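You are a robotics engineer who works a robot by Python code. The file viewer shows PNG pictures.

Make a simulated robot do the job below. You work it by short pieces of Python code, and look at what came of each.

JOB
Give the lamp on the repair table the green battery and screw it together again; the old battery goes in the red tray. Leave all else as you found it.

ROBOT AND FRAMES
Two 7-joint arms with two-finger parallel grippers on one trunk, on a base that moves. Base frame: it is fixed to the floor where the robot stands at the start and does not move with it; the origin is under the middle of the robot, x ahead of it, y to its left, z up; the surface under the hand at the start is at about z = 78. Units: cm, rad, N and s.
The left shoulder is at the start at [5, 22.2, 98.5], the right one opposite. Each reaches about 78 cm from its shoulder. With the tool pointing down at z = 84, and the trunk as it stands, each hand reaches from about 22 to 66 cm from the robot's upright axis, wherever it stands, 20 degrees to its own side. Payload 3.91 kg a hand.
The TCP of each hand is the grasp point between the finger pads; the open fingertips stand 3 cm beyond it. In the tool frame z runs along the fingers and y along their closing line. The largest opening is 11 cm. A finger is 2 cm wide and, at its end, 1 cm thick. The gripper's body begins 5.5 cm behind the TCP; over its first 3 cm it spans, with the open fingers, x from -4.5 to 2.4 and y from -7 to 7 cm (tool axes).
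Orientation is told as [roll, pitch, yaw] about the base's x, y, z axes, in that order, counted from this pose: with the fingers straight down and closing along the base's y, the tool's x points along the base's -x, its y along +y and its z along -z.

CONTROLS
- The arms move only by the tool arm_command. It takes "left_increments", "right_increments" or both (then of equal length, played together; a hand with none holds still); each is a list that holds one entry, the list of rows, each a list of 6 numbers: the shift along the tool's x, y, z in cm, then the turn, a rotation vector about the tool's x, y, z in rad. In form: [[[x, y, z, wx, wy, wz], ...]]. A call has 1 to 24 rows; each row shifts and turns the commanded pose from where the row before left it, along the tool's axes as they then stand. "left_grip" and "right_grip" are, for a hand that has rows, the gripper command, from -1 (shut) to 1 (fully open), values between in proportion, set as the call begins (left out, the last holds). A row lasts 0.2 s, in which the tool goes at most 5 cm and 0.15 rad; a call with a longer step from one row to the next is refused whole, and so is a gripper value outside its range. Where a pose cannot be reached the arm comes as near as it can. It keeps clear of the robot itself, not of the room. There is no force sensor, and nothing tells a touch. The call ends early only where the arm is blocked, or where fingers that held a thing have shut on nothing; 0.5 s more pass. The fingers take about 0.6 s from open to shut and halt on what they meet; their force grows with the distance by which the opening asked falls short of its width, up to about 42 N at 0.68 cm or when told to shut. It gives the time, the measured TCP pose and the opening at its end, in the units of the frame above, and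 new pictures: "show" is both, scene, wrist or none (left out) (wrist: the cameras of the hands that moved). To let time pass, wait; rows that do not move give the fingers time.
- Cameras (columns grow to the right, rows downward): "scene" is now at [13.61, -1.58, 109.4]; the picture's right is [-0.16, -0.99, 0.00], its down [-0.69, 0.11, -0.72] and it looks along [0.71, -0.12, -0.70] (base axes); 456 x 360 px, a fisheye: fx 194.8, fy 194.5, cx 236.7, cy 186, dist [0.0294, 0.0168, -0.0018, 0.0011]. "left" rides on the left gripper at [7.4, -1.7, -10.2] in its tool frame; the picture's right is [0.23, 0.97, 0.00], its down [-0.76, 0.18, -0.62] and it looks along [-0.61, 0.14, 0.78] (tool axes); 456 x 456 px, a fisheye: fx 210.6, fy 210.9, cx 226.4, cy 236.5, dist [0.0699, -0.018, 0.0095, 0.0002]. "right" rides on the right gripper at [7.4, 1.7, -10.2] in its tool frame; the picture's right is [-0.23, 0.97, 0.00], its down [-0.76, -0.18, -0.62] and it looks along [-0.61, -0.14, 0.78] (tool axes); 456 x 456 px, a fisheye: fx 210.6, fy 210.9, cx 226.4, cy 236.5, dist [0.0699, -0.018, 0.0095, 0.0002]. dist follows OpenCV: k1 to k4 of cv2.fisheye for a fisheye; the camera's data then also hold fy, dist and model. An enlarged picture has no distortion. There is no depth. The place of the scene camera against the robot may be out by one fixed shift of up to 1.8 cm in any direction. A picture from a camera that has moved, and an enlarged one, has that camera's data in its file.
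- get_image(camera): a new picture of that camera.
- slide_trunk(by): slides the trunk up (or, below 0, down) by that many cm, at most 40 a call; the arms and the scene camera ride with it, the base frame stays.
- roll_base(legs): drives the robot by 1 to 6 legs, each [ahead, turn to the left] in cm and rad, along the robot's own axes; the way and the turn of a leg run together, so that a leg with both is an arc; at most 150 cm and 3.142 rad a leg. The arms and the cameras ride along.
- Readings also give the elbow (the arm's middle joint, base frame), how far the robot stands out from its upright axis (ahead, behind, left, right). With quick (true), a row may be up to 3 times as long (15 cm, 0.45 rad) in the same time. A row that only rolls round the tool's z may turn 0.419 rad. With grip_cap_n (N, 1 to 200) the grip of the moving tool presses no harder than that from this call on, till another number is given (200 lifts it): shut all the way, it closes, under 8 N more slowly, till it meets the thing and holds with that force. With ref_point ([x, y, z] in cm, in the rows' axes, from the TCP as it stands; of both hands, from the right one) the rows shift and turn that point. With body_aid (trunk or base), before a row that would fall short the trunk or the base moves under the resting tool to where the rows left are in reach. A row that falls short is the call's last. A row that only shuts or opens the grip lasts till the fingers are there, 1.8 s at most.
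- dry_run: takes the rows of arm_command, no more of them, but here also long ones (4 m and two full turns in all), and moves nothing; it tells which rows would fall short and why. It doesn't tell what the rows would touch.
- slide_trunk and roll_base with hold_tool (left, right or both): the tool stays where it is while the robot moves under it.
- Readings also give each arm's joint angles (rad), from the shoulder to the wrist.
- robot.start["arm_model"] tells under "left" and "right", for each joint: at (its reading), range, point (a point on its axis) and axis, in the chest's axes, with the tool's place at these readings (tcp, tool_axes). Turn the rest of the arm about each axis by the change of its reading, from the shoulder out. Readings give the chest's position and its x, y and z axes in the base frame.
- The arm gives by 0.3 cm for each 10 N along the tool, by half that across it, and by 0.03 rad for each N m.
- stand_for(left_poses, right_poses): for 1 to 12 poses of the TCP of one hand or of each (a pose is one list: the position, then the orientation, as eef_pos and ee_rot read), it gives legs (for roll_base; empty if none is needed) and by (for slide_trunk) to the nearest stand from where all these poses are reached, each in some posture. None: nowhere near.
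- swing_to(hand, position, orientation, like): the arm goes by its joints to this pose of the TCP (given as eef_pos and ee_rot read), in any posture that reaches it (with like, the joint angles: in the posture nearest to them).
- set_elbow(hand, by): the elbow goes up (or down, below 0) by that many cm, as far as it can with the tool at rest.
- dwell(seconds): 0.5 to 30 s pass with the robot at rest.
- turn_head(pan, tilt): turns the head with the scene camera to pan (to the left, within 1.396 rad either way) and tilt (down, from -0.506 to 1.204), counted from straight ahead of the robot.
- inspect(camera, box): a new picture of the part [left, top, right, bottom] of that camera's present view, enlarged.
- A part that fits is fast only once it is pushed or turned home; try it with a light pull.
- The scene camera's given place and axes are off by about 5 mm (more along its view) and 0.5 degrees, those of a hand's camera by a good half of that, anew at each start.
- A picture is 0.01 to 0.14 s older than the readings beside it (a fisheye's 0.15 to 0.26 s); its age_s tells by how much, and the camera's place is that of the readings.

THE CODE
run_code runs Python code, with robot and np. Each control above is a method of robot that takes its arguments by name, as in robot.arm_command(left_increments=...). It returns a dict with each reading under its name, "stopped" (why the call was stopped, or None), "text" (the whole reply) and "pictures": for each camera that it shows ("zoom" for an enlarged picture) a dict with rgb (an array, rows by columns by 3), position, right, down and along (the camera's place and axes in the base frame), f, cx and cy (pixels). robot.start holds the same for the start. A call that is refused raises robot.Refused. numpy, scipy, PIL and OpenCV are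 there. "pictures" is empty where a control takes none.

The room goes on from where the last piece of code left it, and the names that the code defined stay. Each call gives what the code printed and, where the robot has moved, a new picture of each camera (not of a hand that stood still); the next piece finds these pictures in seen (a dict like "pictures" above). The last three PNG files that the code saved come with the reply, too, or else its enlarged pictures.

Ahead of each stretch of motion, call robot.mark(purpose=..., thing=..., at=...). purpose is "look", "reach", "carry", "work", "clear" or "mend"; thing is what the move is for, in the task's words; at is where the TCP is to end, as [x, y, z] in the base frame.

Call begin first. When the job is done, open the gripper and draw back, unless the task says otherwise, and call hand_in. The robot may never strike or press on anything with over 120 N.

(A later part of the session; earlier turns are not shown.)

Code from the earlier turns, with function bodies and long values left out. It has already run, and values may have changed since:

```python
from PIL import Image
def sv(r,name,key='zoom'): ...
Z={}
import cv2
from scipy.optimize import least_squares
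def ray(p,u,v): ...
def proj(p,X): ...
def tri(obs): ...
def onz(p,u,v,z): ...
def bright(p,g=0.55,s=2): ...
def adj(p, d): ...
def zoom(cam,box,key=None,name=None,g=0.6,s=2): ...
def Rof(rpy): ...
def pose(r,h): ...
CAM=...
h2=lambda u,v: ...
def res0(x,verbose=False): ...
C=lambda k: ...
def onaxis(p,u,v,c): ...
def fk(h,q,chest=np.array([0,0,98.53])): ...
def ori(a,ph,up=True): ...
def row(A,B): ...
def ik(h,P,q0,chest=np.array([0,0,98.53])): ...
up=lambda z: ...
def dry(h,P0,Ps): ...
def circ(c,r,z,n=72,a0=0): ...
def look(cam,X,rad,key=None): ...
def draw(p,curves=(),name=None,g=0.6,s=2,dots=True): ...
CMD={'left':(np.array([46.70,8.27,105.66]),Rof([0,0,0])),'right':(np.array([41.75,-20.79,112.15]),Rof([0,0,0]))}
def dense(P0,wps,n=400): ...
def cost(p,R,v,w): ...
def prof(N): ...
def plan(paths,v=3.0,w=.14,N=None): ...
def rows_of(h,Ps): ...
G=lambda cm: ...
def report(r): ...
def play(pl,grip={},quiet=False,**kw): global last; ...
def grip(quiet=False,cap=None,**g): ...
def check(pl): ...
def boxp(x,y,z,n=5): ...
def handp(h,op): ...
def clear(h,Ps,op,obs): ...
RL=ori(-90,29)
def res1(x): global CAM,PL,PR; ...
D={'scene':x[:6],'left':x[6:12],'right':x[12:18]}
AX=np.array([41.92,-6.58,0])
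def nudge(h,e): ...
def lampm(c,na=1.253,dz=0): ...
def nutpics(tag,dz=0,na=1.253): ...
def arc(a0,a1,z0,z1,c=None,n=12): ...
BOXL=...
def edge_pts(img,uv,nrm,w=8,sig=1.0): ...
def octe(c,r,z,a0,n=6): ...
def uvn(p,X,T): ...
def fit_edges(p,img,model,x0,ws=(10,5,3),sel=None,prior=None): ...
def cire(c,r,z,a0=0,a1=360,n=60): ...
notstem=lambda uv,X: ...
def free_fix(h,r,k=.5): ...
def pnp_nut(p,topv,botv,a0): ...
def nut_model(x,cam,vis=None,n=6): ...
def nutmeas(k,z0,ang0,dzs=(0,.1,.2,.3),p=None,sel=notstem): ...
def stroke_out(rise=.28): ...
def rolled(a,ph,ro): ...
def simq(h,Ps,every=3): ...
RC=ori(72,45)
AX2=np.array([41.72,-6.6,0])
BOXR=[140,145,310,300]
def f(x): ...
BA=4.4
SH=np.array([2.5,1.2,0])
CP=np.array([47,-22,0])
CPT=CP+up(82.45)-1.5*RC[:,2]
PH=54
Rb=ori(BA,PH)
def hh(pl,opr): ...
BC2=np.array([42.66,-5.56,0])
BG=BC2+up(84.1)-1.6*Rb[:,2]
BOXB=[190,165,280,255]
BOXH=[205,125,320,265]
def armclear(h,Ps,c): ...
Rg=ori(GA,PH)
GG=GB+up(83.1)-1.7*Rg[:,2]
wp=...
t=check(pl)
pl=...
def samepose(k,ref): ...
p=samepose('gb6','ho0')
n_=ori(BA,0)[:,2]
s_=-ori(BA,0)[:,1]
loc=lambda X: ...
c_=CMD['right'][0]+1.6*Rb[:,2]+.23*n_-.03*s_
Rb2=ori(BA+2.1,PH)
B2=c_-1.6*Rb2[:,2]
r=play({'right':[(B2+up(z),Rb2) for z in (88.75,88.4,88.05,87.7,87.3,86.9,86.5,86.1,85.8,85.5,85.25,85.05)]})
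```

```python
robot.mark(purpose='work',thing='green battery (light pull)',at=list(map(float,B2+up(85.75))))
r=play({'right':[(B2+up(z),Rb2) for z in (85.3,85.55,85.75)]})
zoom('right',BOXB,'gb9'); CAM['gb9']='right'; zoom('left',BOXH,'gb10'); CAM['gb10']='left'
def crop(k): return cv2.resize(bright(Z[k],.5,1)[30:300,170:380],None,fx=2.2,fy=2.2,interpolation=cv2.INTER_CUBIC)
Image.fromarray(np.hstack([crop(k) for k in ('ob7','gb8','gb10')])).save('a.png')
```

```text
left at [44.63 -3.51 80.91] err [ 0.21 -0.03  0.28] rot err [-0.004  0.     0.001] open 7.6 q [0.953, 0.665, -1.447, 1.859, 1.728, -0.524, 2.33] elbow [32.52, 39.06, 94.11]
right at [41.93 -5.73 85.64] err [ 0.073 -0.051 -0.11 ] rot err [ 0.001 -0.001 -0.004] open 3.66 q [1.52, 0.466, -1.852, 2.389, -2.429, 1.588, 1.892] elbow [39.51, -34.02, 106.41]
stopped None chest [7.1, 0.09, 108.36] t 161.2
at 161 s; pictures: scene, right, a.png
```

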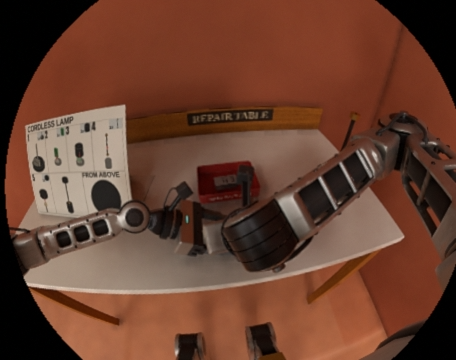

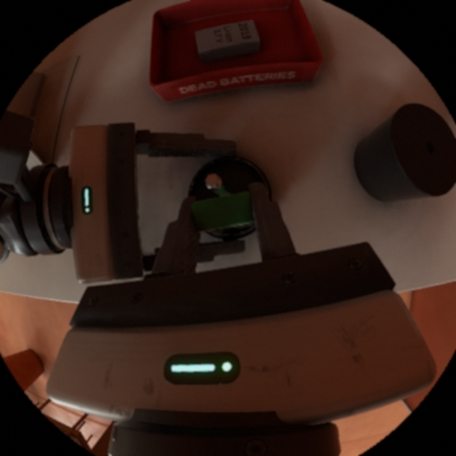

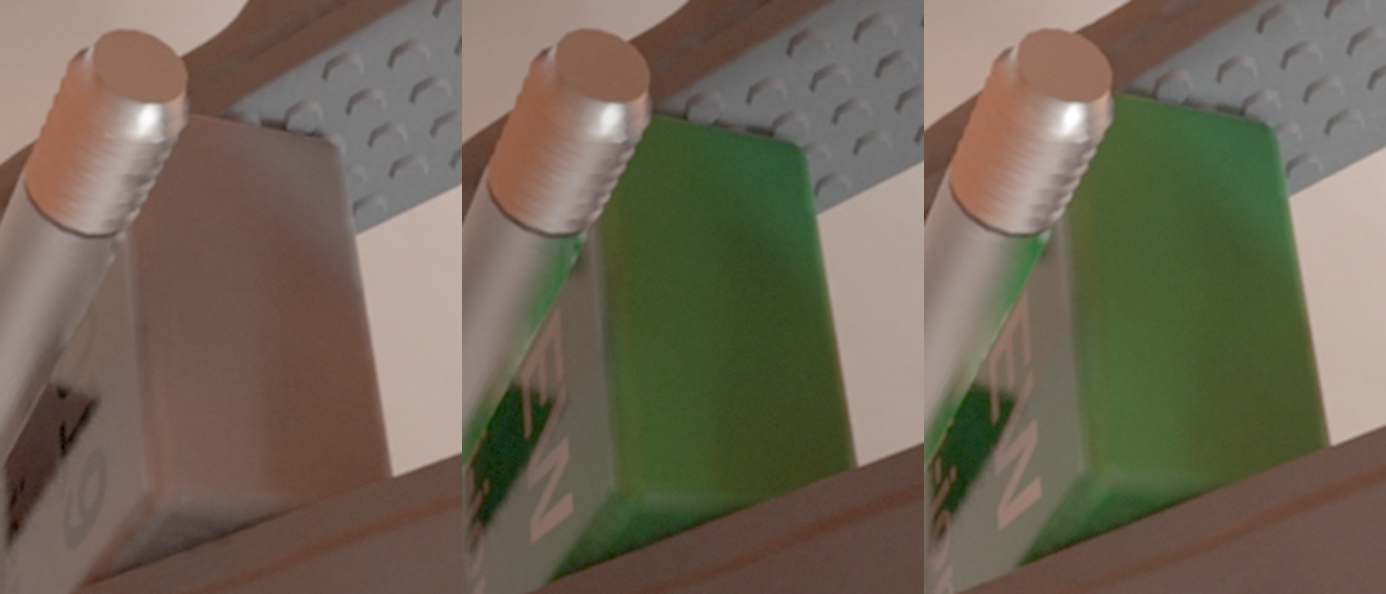

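```python
robot.mark(purpose='work',thing='green battery (press into holder)',at=list(map(float,B2+up(85.3))))
r=play({'right':[(B2+up(z),Rb2) for z in (86.2,87.0,87.9,88.4)]})
zoom('right',BOXB,'gb11'); CAM['gb11']='right'; p=look('left',BC2+up(82),4,'gb12'); draw(p,[],'b.png',.45)
r=play({'right':[(B2+up(z),Rb2) for z in (88.1,87.7,87.3,86.9,86.5,86.1,85.75,85.4,85.1,84.8,84.55)]})
zoom('right',BOXB,'gb13'); CAM['gb13']='right'; zoom('left',BOXH,'gb14'); CAM['gb14']='left'
Image.fromarray(np.hstack([crop(k) for k in ('ob7','gb8','gb14')])).save('a.png')
Image.fromarray(np.hstack([bright(Z[k],.5,1) for k in ('gb7','gb11','gb13')])).save('c.png')
```

```text
left at [44.63 -3.51 80.91] err [ 0.21 -0.03  0.28] rot err [-0.004  0.     0.001] open 7.6 q [0.948, 0.663, -1.447, 1.855, 1.731, -0.524, 2.323] elbow [32.46, 38.98, 94.37]
right at [41.98 -5.67 88.28] err [ 0.123  0.009 -0.12 ] rot err [ 0.001 -0.001 -0.004] open 3.66 q [1.576, 0.469, -1.796, 2.412, -2.335, 1.606, 1.883] elbow [39.6, -34.32, 108.34]
stopped None chest [7.15, 0.03, 108.59] t 162.4
left at [44.62 -3.51 80.91] err [ 0.2  -0.03  0.28] rot err [-0.005 -0.001  0.001] open 7.6 q [0.946, 0.663, -1.447, 1.852, 1.735, -0.524, 2.316] elbow [32.46, 38.98, 94.37]
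right at [41.9  -5.53 85.26] err [0.043 0.149 0.71 ] rot err [-0.006 -0.013 -0.004] open 3.66 q [1.504, 0.454, -1.873, 2.382, -2.466, 1.595, 1.901] elbow [39.79, -33.65, 106.02]
stopped None chest [7.12, 0.09, 108.62] t 164.8
at 165 s; pictures: scene, right, b.png, a.png, c.png
```

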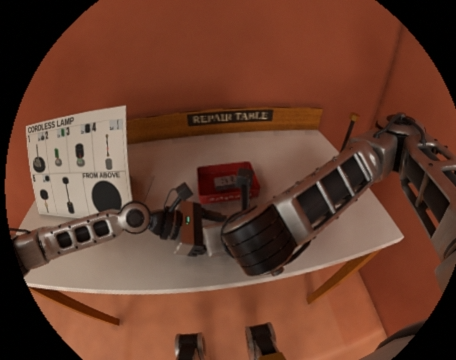

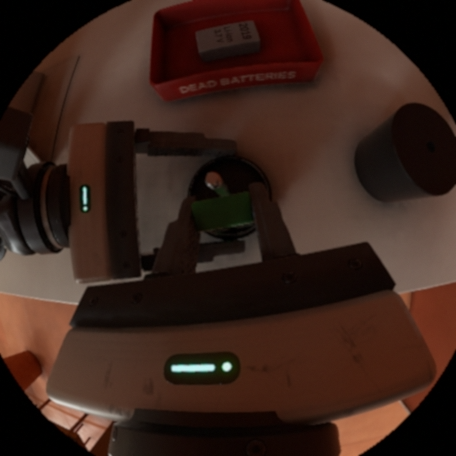

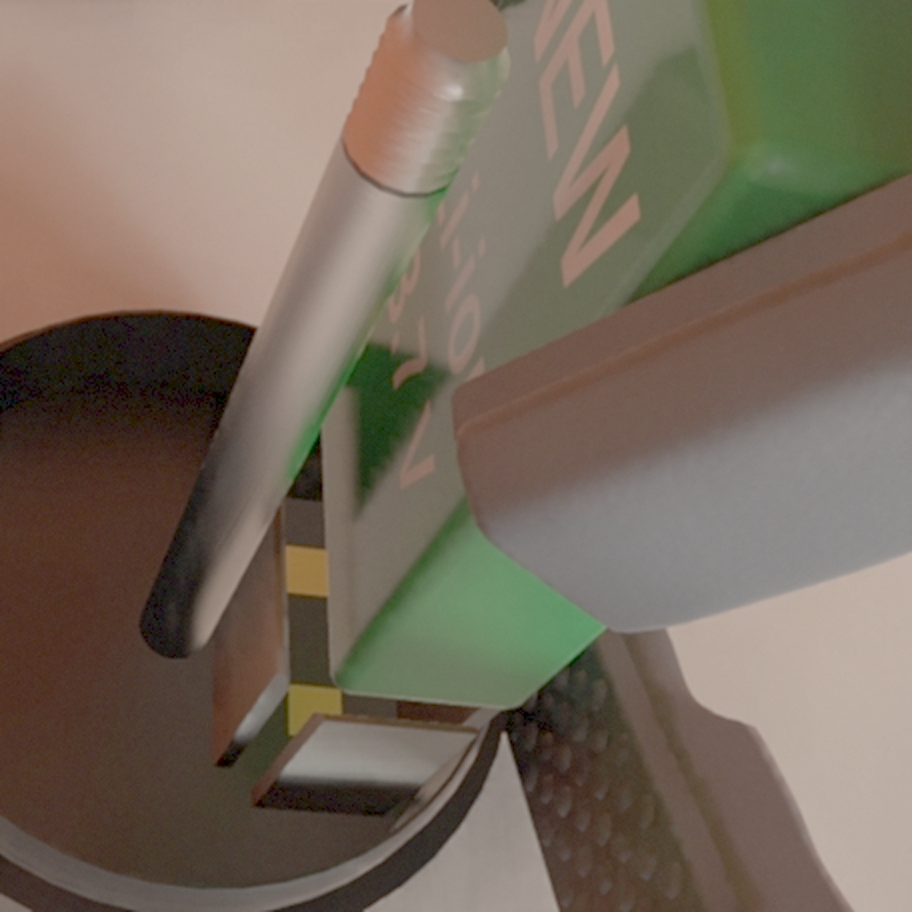

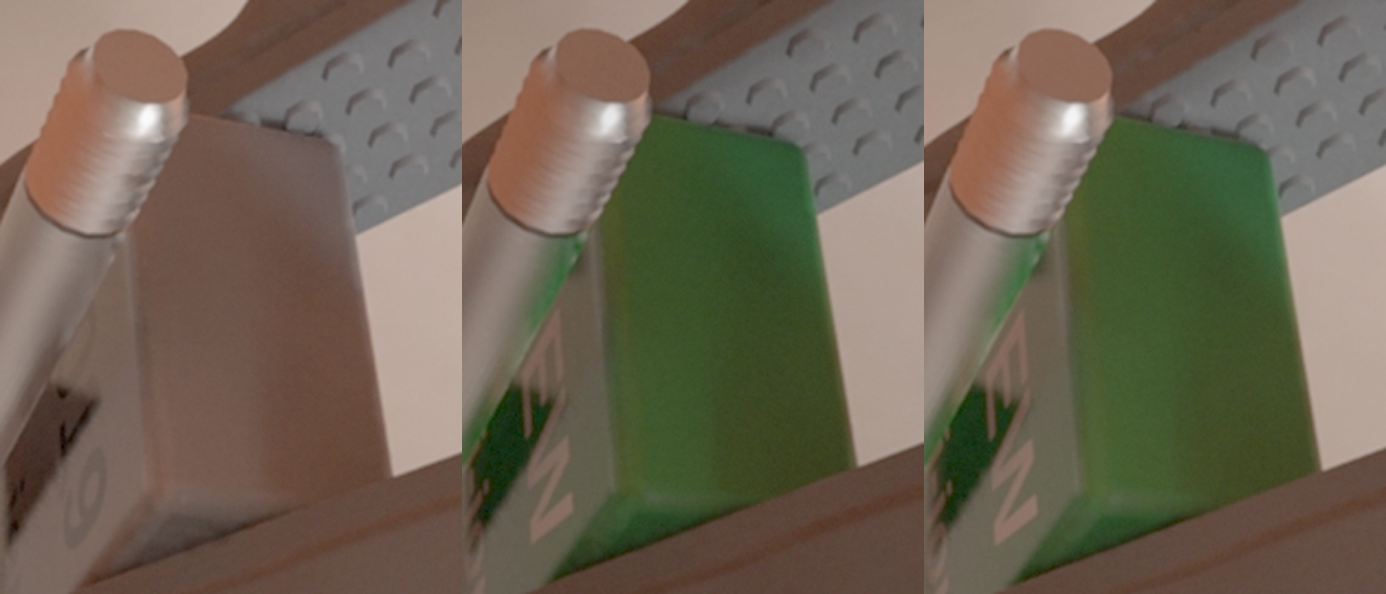

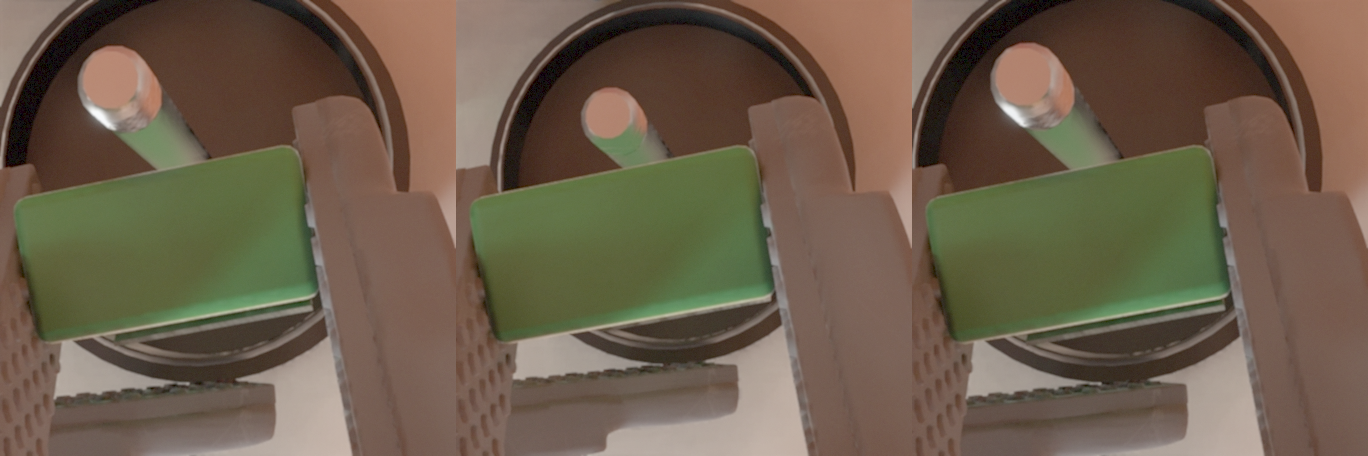

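```python
robot.mark(purpose='work',thing='green battery (light pull)',at=list(map(float,B2+up(85.56))))
r=play({'right':[(B2+up(z),Rb2) for z in (85.0,85.35,85.56)]})
zoom('left',BOXH,'gb15'); CAM['gb15']='left'
Image.fromarray(np.hstack([crop(k) for k in ('ob7','gb14','gb15')])).save('a.png')
```

```text
left at [44.63 -3.5  80.91] err [ 0.21 -0.02  0.28] rot err [-0.005  0.001  0.   ] open 7.6 q [0.948, 0.663, -1.447, 1.855, 1.731, -0.524, 2.321] elbow [32.46, 38.98, 94.37]
right at [41.95 -5.68 85.36] err [ 0.093 -0.001 -0.2  ] rot err [-0.001 -0.003 -0.003] open 3.66 q [1.506, 0.461, -1.862, 2.384, -2.449, 1.59, 1.894] elbow [39.61, -34.0, 106.24]
stopped None chest [7.11, -0.06, 108.61] t 165.6
at 166 s; pictures: scene, a.png
```

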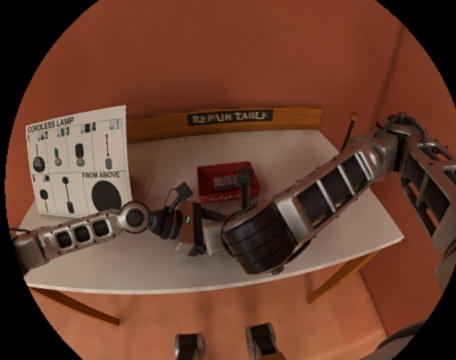

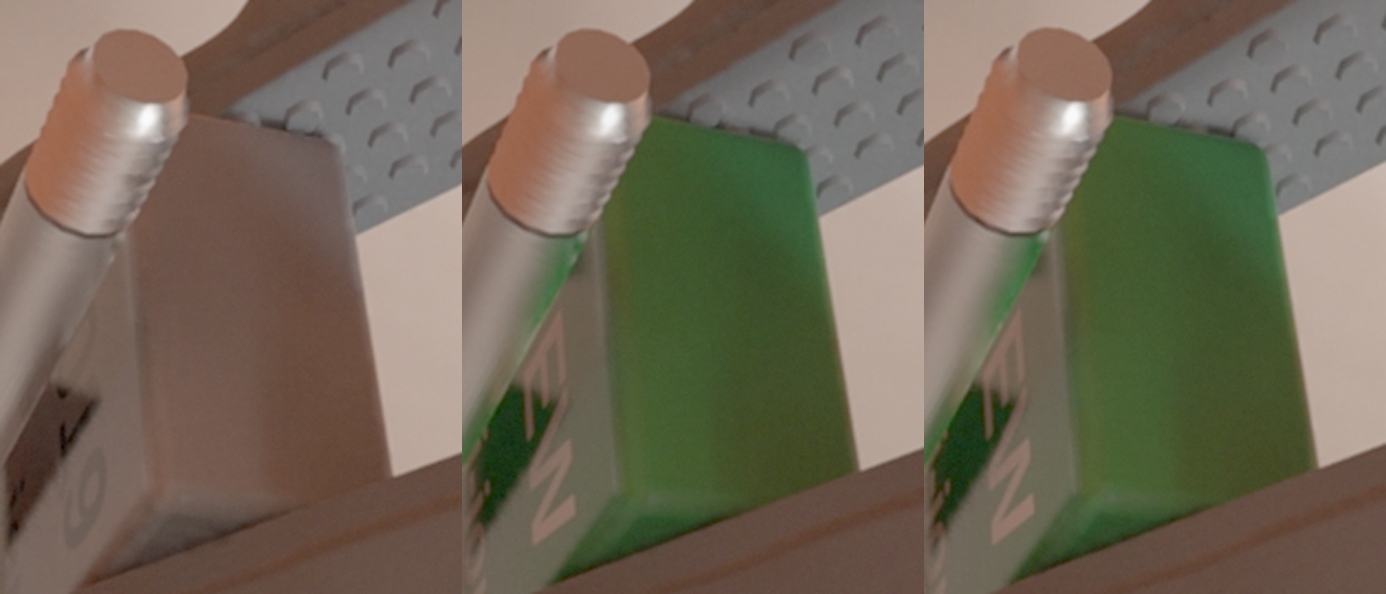

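```python
robot.mark(purpose='clear',thing='green battery',at=list(map(float,B2+up(90.4))))
r=grip(right=5.5,quiet=True); free_fix('right',r)
r=play({'right':[(B2+np.array(v),Rb2) for v in ([0,0,86.2],[0,0,87.6],[0,-.1,89.2],[.1,-.5,90.4])]},quiet=True)
zoom('left',BOXH,'gb16'); CAM['gb16']='left'
robot.mark(purpose='reach',thing='lamp cover',at=list(map(float,CPT)))
wp=[(np.array([45,-12,91.8]),ori(32,PH+6)),(CPT+up(5.2),ori(70,47)),(CPT+up(2.0),RC)]
pl=plan({'right':wp},v=2.5); t=check(pl); print(t,clear('right',pl['right'],9.6,{'cover':(CP,3.8,78,84.7),'post':(AX2+SH,.4,78,87.2)}),clear('right',pl['right'][:3],5.5,{'post':(AX2+SH,.4,78,87.2)}))
if 'short' not in t:
    r=play(pl,{'right':9.6})
    Image.fromarray(np.hstack([crop(k) for k in ('ob7','gb15','gb16')])).save('a.png')
    draw(look('scene',AX+SH+up(82),6,'gb17'),[],'b.png')
    draw(adj(zoom('right',BOXR,'cv9'),D['right']),[circ(CP,3.8,84.6),[CP+up(84.65)]],'c.png'); CAM['cv9']='right'
```

```text
every row is in reach {'cover': (1.0, 10), 'post': (1.6, 2), 'table': 4.68} {'post': (1.14, 1), 'table': 9.73}
left at [44.63 -3.5  80.91] err [ 0.21 -0.02  0.28] rot err [-0.005  0.002  0.002] open 7.6 q [0.951, 0.665, -1.447, 1.859, 1.73, -0.524, 2.328] elbow [32.43, 39.13, 94.05]
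right at [ 46.41 -22.95  85.43] err [-0.262  0.059 -0.081] rot err [ 0.002  0.004 -0.005] open 9.54 q [1.452, 1.391, -1.784, 2.032, -1.087, 0.702, -0.963] elbow [19.33, -51.2, 107.43]
stopped None chest [7.18, 0.06, 108.44] t 170.5
at 171 s; pictures: scene, right, a.png, b.png, c.png
```

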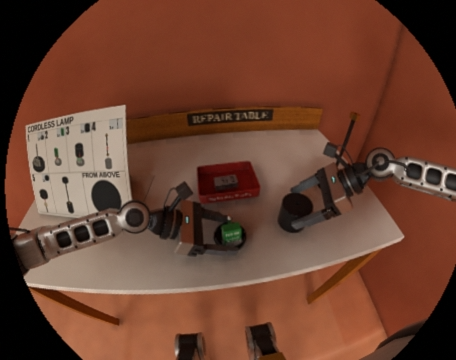

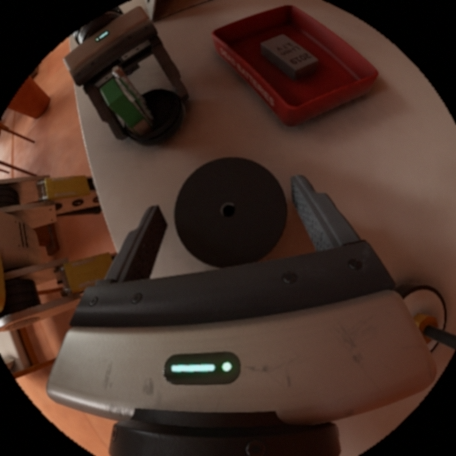

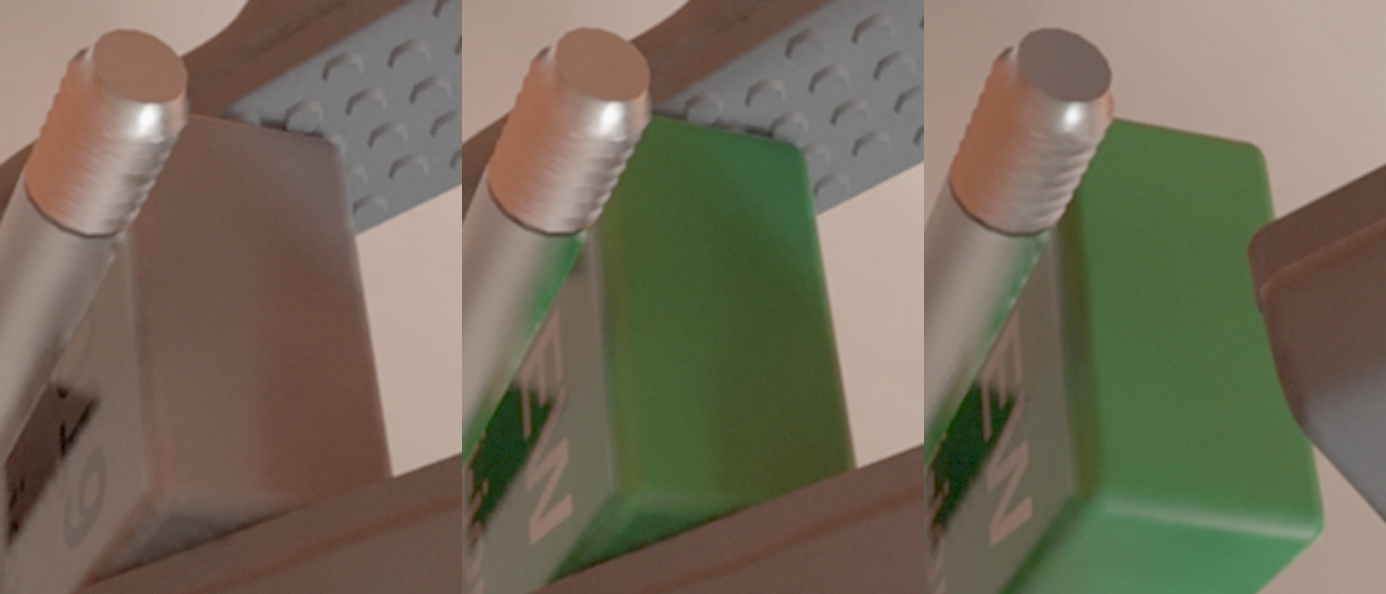

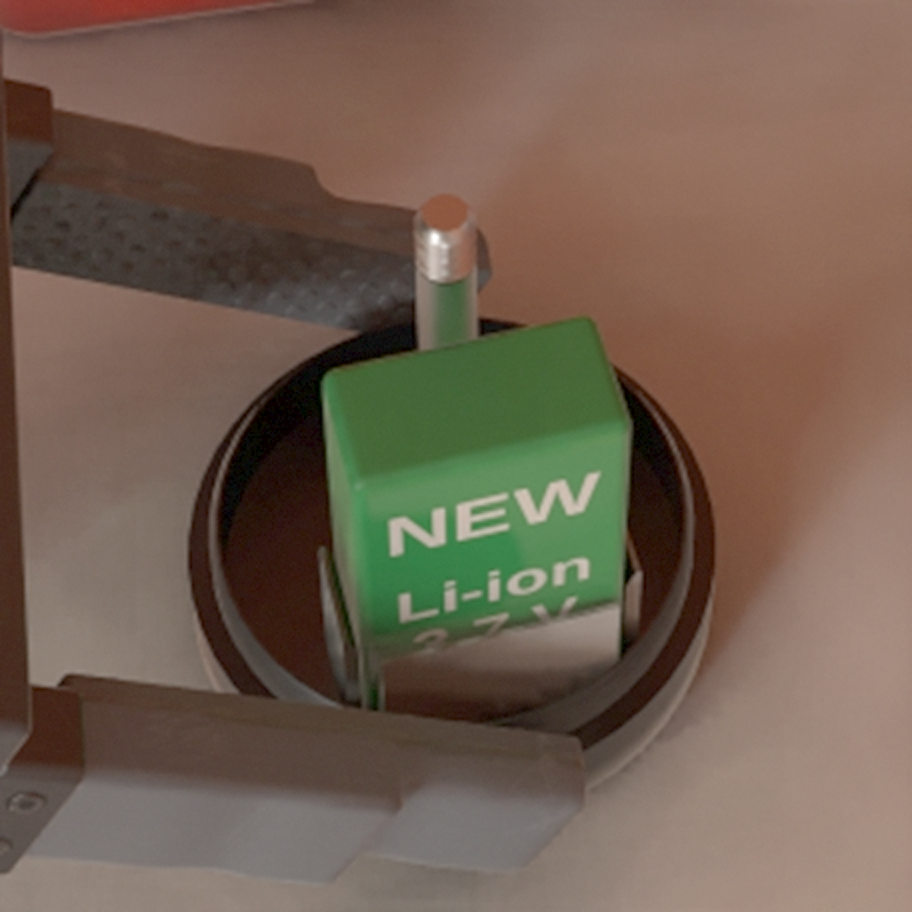

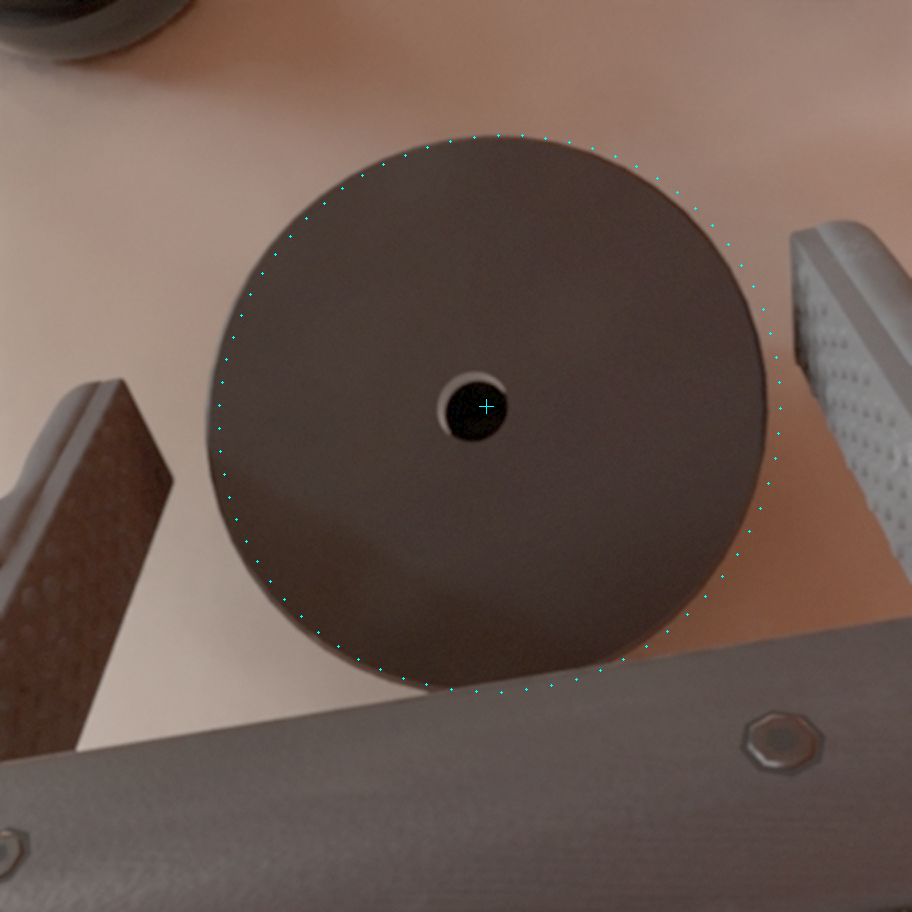

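```python
zoom('left',BOXL,'stud2'); CAM['stud2']='left'
X,e=tri([(C('gb17'),*h2(445,213)),(C('gb16'),170+140/2.2,30+64/2.2)]); print(X,e)
AX3=np.array([44.33,-5.36,0])
r=play(plan({'right':[(CPT+[.08,0,0],RC)]},v=.7),quiet=True)
r=grip(right=0,cap=25)
zoom('right',BOXR,'cv10'); CAM['cv10']='right'
CG3=AX3+up(84.0)-1.5*RC[:,2]+[.08,0,0]
robot.mark(purpose='carry',thing='lamp cover',at=list(map(float,CG3)))
wp=[(CPT+up(3),RC),(CG3+[1,-9,8.8],RC),(CG3+[.2,-2.5,9.6],RC),(CG3+up(8.6),RC)]
pl=plan({'right':wp},v=1.9); t=dry('right',CMD['right'],wp+[(CG3,RC)])['text']; print(t,len(pl['right']))
if 'short' not in t:
    r=play(pl)
    P=pose(r,'right'); zc=P[0][2]+1.15
    zoom('right',BOXR,'cv11'); CAM['cv11']='right'
    Image.fromarray(np.hstack([bright(Z[k],.5,1) for k in ('cv4','cv10','cv11')])).save('a.png')
    m=[circ(AX3,3.8,zc-.05),circ(AX3,3.8,zc-6.6),circ(AX3,3.8,79.5),[AX3+up(87.2)]]
    draw(look('scene',AX3+up(88),7,'cv12'),m,'b.png')
    draw(look('left',AX3+up(86),6,'cv13'),m,'c.png')
```

```text
[44.337 -5.287 87.148] [0.040610878458484524, 0.04061087845848926]
left at [44.63 -3.5  80.91] err [ 0.21 -0.02  0.28] rot err [-0.005  0.002  0.002] open 7.6 q [0.951, 0.665, -1.447, 1.859, 1.73, -0.524, 2.328] elbow [32.43, 39.13, 94.05]
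right at [ 46.55 -22.85  83.45] err [-0.202  0.159 -0.061] rot err [ 0.003  0.001 -0.007] open 7.59 q [1.405, 1.37, -1.796, 2.002, -1.082, 0.66, -1.011] elbow [19.69, -50.92, 106.56]
stopped None chest [7.18, 0.05, 108.44] t 172.5
every row is in reach 14
left at [44.64 -3.51 80.91] err [ 0.22 -0.03  0.28] rot err [-0.005  0.002  0.002] open 7.6 q [0.958, 0.667, -1.452, 1.861, 1.731, -0.52, 2.332] elbow [32.73, 39.0, 94.52]
right at [44.02 -6.24 93.84] err [-0.062  0.129  0.179] rot err [ 0.001  0.    -0.007] open 7.58 q [1.71, 0.988, -1.773, 2.293, -1.62, 0.672, 0.073] elbow [30.03, -46.1, 110.41]
stopped None chest [7.23, 0.03, 108.38] t 175.9
at 176 s; pictures: scene, right, a.png, b.png, c.png
```

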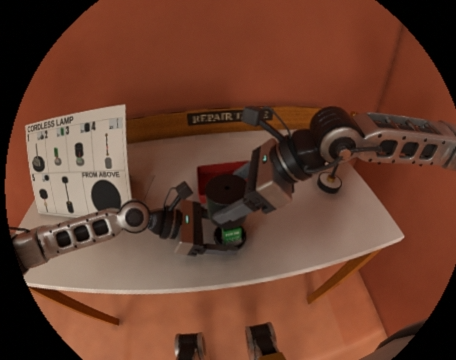

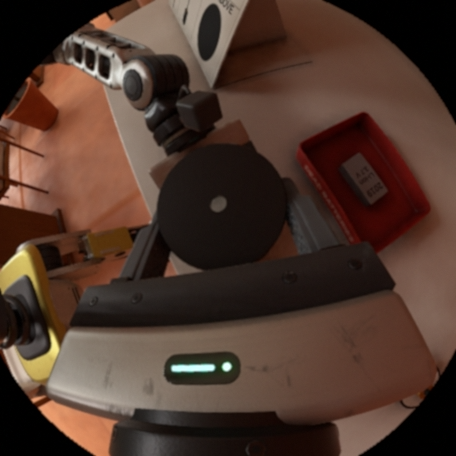

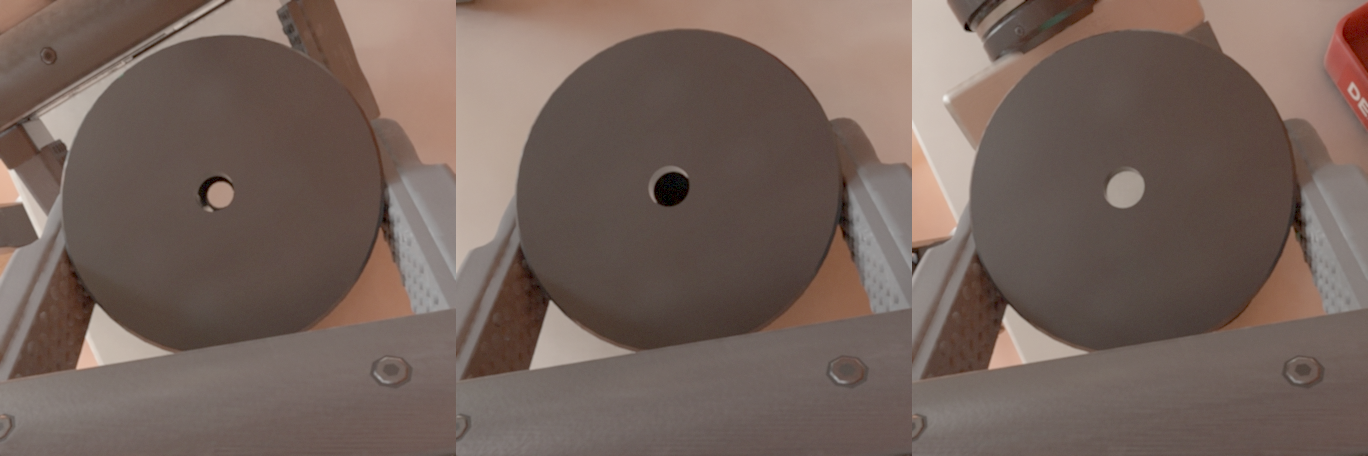

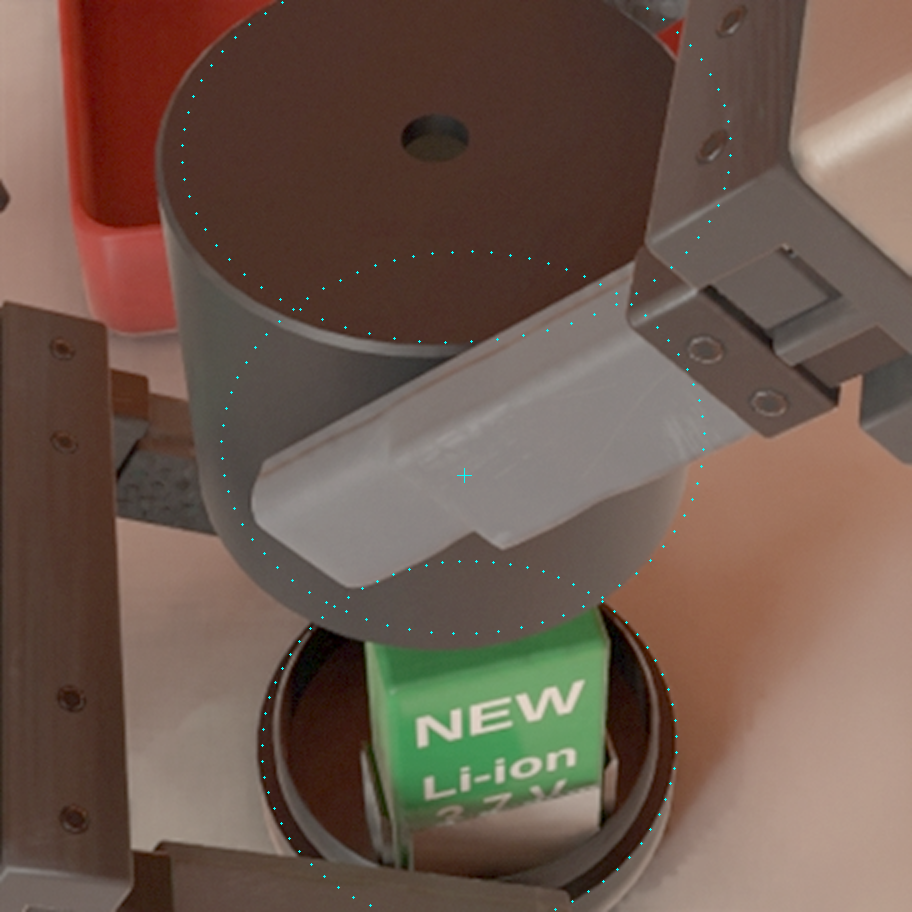

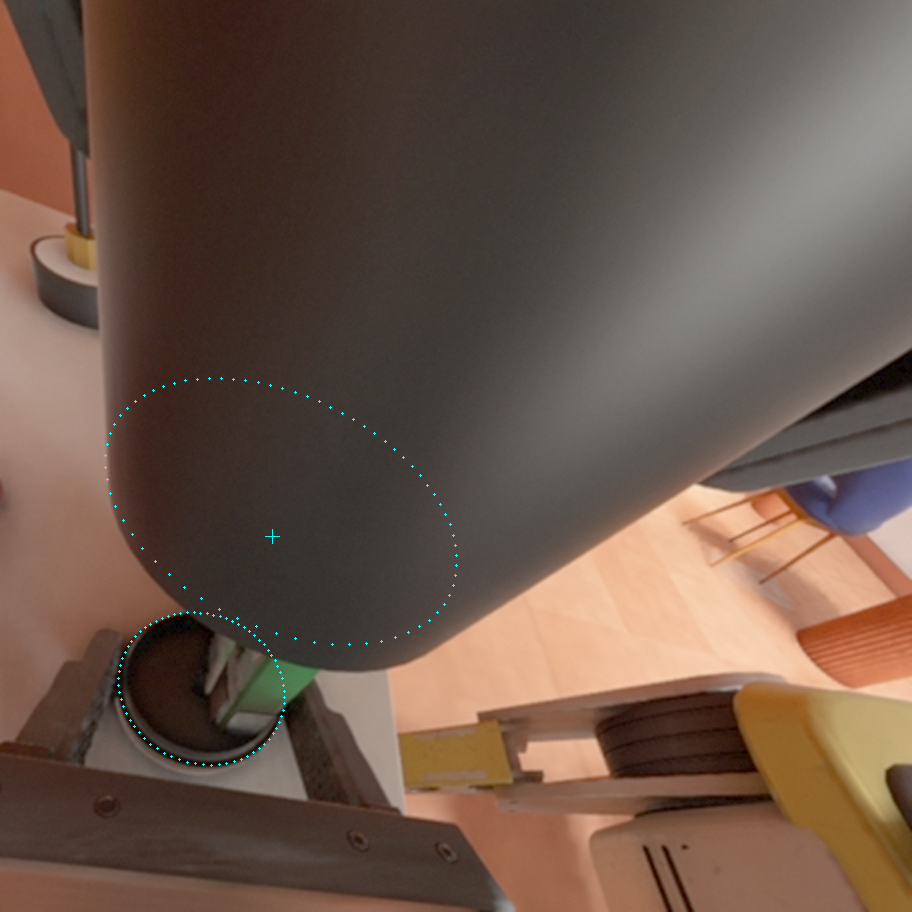

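```python
def cfit(k,pts,z,r=3.8,x0=(44.3,-5.3)):
    Pq=np.array([onz(C(k),*h2(*uv),z) for uv in pts]); s=least_squares(lambda x:np.hypot(Pq[:,0]-x[0],Pq[:,1]-x[1])-r,x0); return s.x,round(float(np.abs(s.fun).mean()),3)
rs=cfit('cv12',[(258,745),(275,675),(305,628),(678,745),(660,670),(615,612),(272,815),(640,850)],79.5); rl=cfit('cv13',[(117,683),(130,638),(165,614),(135,735),(200,766),(250,755),(275,730)],79.5); print('ring',rs,rl)
for zb in (88.1,88.3,88.5):
    print(zb,'scene',cfit('cv12',[(206,505),(240,570),(310,623),(440,650),(540,634),(600,604),(660,550),(683,495)],zb),cfit('cv12',[(156,160),(175,85),(260,5),(200,262),(300,328),(420,350)],zb+6.55),onz(C('cv12'),*h2(435,137),zb+6.6),
      'left',cfit('cv13',[(115,515),(150,575),(200,617),(280,660),(350,672),(410,662)],zb))
print('right cam hole',[onz(C('cv11'),1124-912,187,z) for z in (94.9,95.0)])
```

```text
ring (array([44.321, -5.332]), 0.047) (array([44.439, -5.297]), 0.067)
88.1 scene (array([44.232, -5.056]), 0.034) (array([44.549, -4.972]), 0.026) [44.542 -5.073 94.7  ] left (array([44.073, -5.045]), 0.04)
88.3 scene (array([44.109, -5.043]), 0.027) (array([44.357, -4.991]), 0.017) [44.341 -5.051 94.9  ] left (array([44.118, -4.925]), 0.018)
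88.5 scene (array([43.985, -5.031]), 0.02) (array([44.165, -5.009]), 0.009) [44.139 -5.03  95.1  ] left (array([44.164, -4.804]), 0.019)
right cam hole [array([44.243, -5.193, 94.9  ]), array([44.249, -5.226, 95.   ])]
at 176 s; pictures: none, as the robot has not moved
```

```python
A=CMD['right'][0]+[.2,-.28,0]
r=play({'right':[(A-up(d),RC) for d in (.5,1.4,2.4,3.4,4.4,5.3,6.1,6.7,7.1)]})
BOXC=[198,184,240,226]
zoom('right',BOXC,'cv14','a.png',.5); CAM['cv14']='right'
draw(look('scene',AX3+up(87.5),1.8,'cv15'),[],'b.png',.5)
zoom('left',[160,195,315,290],'f4','c.png',.45); CAM['f4']='left'
```

```text
left at [44.64 -3.51 80.91] err [ 0.22 -0.03  0.28] rot err [-0.005  0.002  0.004] open 7.6 q [0.955, 0.665, -1.452, 1.857, 1.731, -0.52, 2.328] elbow [32.73, 39.0, 94.52]
right at [44.13 -6.67 86.59] err [-0.152 -0.021  0.029] rot err [-0.    -0.002 -0.008] open 7.58 q [1.545, 0.974, -1.876, 2.239, -1.854, 0.539, 0.086] elbow [30.59, -45.91, 107.52]
stopped None chest [7.23, 0.04, 108.48] t 177.9
at 178 s; pictures: scene, right, a.png, b.png, c.png
```

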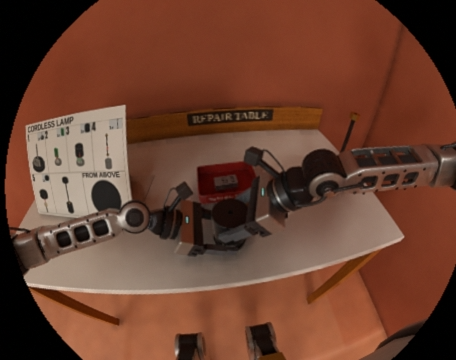

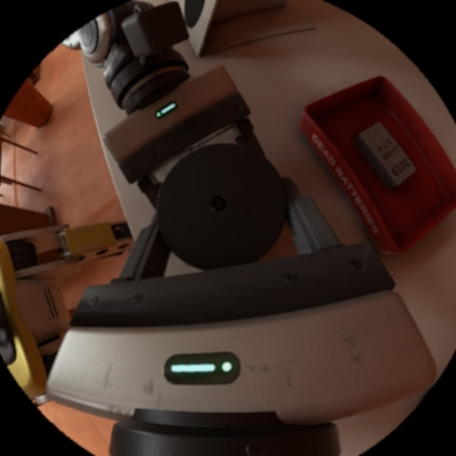

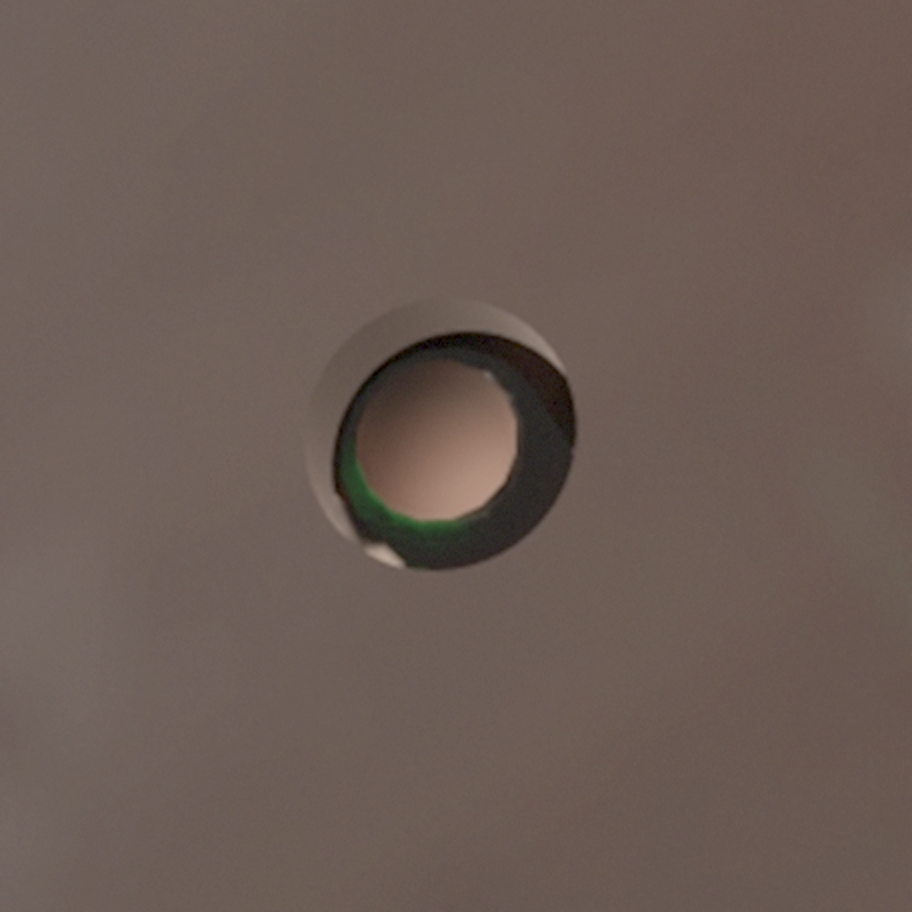

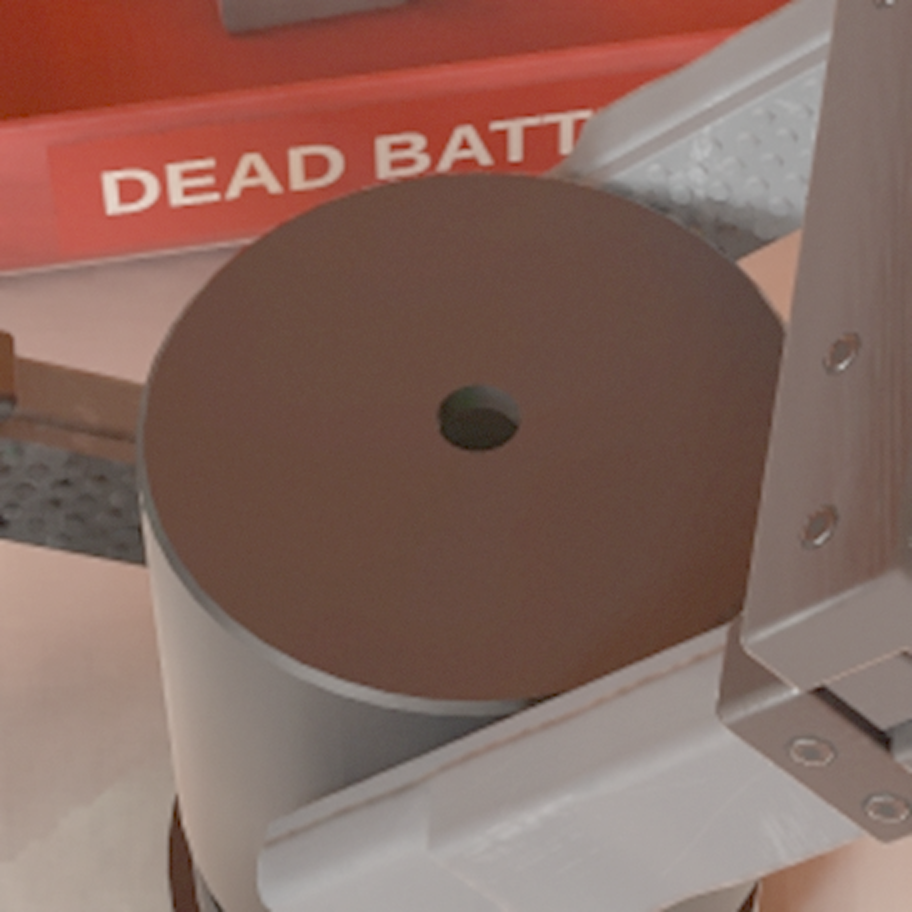

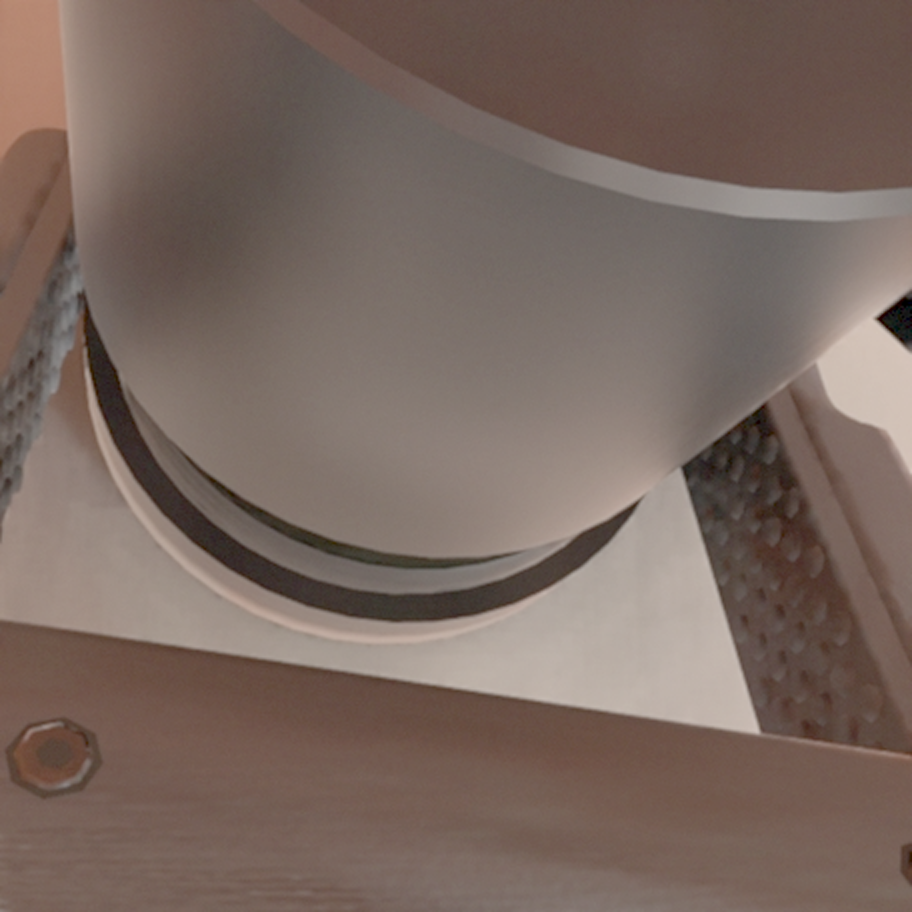

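```python
p=C('cv14'); H=onz(p,*h2(441,434),87.72); Hb=onz(p,*h2(465,463),87.42); S=onz(p,*h2(437,439),87.17); print(H,Hb,S)
d=np.r_[(S-H)[:2],0]; print(d)
A=CMD['right'][0]+d*.9
L1=(np.array([44.52,-3.5,80.76]),RL)
r=play({'right':[(A,RC),(A-up(.1),RC)],'left':[L1,L1]},{'left':8.5})
zoom('right',BOXC,'cv16'); CAM['cv16']='right'
r=play({'right':[(A-up(z),RC) for z in (.3,.55,.8)]})
zoom('right',BOXC,'cv17'); CAM['cv17']='right'
Image.fromarray(np.hstack([bright(Z[k],.5,1) for k in ('cv16','cv17')])).save('a.png')
zoom('left',[160,195,315,290],'f5','c.png',.45); CAM['f5']='left'
```

```text
[44.327 -5.598 87.72 ] [44.338 -5.639 87.42 ] [44.276 -5.426 87.17 ]
[-0.051  0.172  0.   ]
left at [44.6  -3.51 80.74] err [ 0.08 -0.01 -0.02] rot err [ 0.004  0.001 -0.008] open 8.52 q [0.96, 0.66, -1.452, 1.85, 1.735, -0.532, 2.323] elbow [32.61, 38.78, 94.34]
right at [44.29 -6.58 86.31] err [ 0.054 -0.086 -0.151] rot err [ 0.     0.001 -0.005] open 7.58 q [1.539, 0.965, -1.874, 2.234, -1.857, 0.539, 0.091] elbow [30.82, -45.94, 107.28]
stopped None chest [7.28, 0.04, 108.47] t 178.9
left at [44.6  -3.52 80.76] err [ 0.08 -0.02  0.  ] rot err [ 0.004  0.001 -0.008] open 8.52 q [0.96, 0.66, -1.452, 1.85, 1.735, -0.532, 2.323] elbow [32.61, 38.78, 94.34]
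right at [44.13 -6.56 85.57] err [-0.106 -0.066 -0.191] rot err [ 0.     0.001 -0.005] open 7.58 q [1.517, 0.962, -1.88, 2.227, -1.89, 0.529, 0.101] elbow [30.71, -45.52, 106.49]
stopped None chest [7.28, 0.04, 108.47] t 179.9
at 180 s; pictures: scene, right, left, a.png, c.png
```

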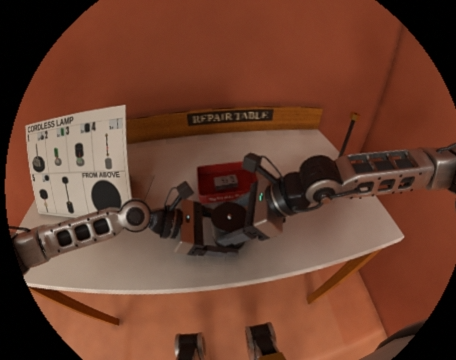

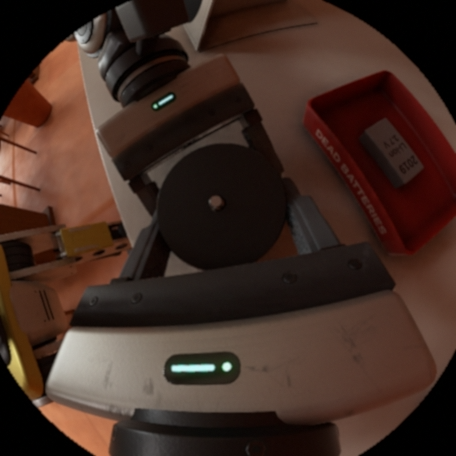

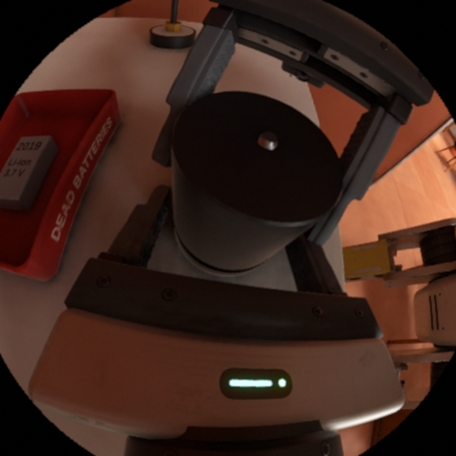

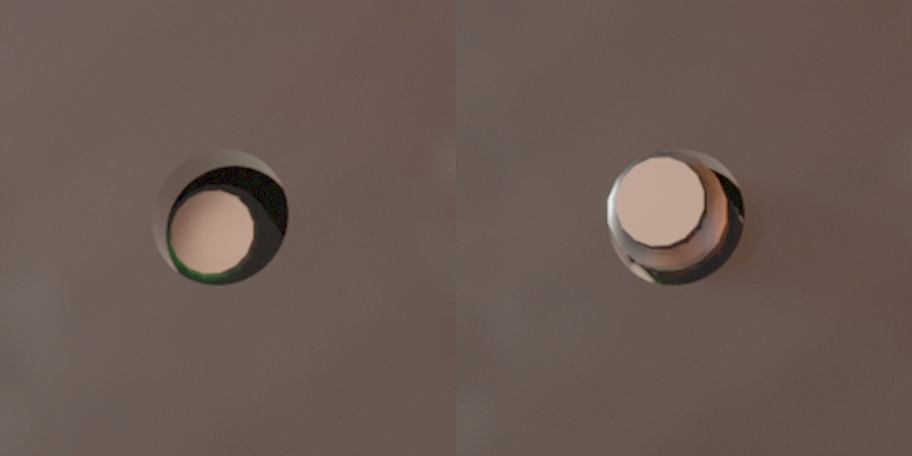

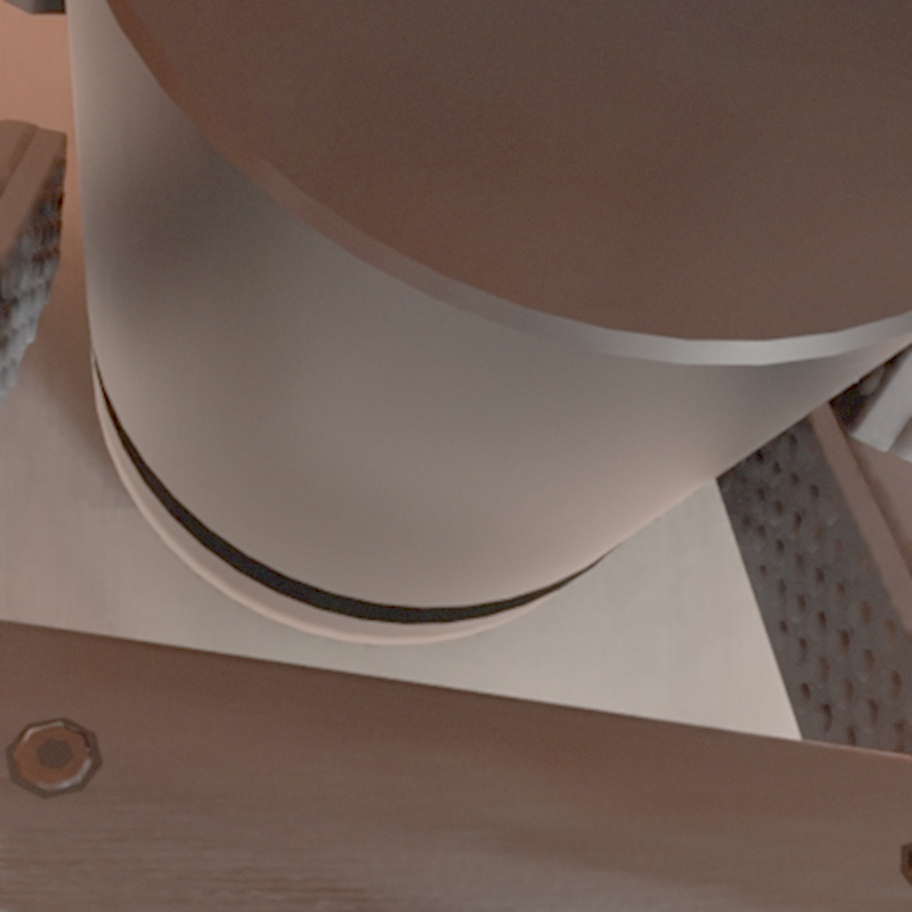

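```python
A=A+[-.05,0,0]
r=play({'right':[(A-up(z),RC) for z in (1.05,1.3,1.55,1.75,1.9)]})
zoom('left',[160,195,315,290],'f6'); CAM['f6']='left'; zoom('left',BOXL,'stud3'); CAM['stud3']='left'
Image.fromarray(np.vstack([np.hstack([bright(Z[k],.5,1) for k in ks]) for ks in (('f3','stud1'),('f6','stud3'))])).save('a.png')
draw(look('scene',AX3+up(81),6,'cv18'),[],'b.png')
```

```text
left at [44.57 -3.52 80.76] err [ 0.05 -0.02  0.  ] rot err [ 0.004 -0.001 -0.006] open 8.52 q [0.96, 0.66, -1.452, 1.85, 1.735, -0.532, 2.321] elbow [32.61, 38.78, 94.34]
right at [44.11 -6.33 84.74] err [-0.076  0.164  0.079] rot err [ 0.002  0.    -0.007] open 7.58 q [1.491, 0.956, -1.881, 2.22, -1.922, 0.518, 0.11] elbow [30.94, -45.4, 106.63]
stopped None chest [7.24, 0.03, 108.49] t 181.1
at 181 s; pictures: scene, right, a.png, b.png
```

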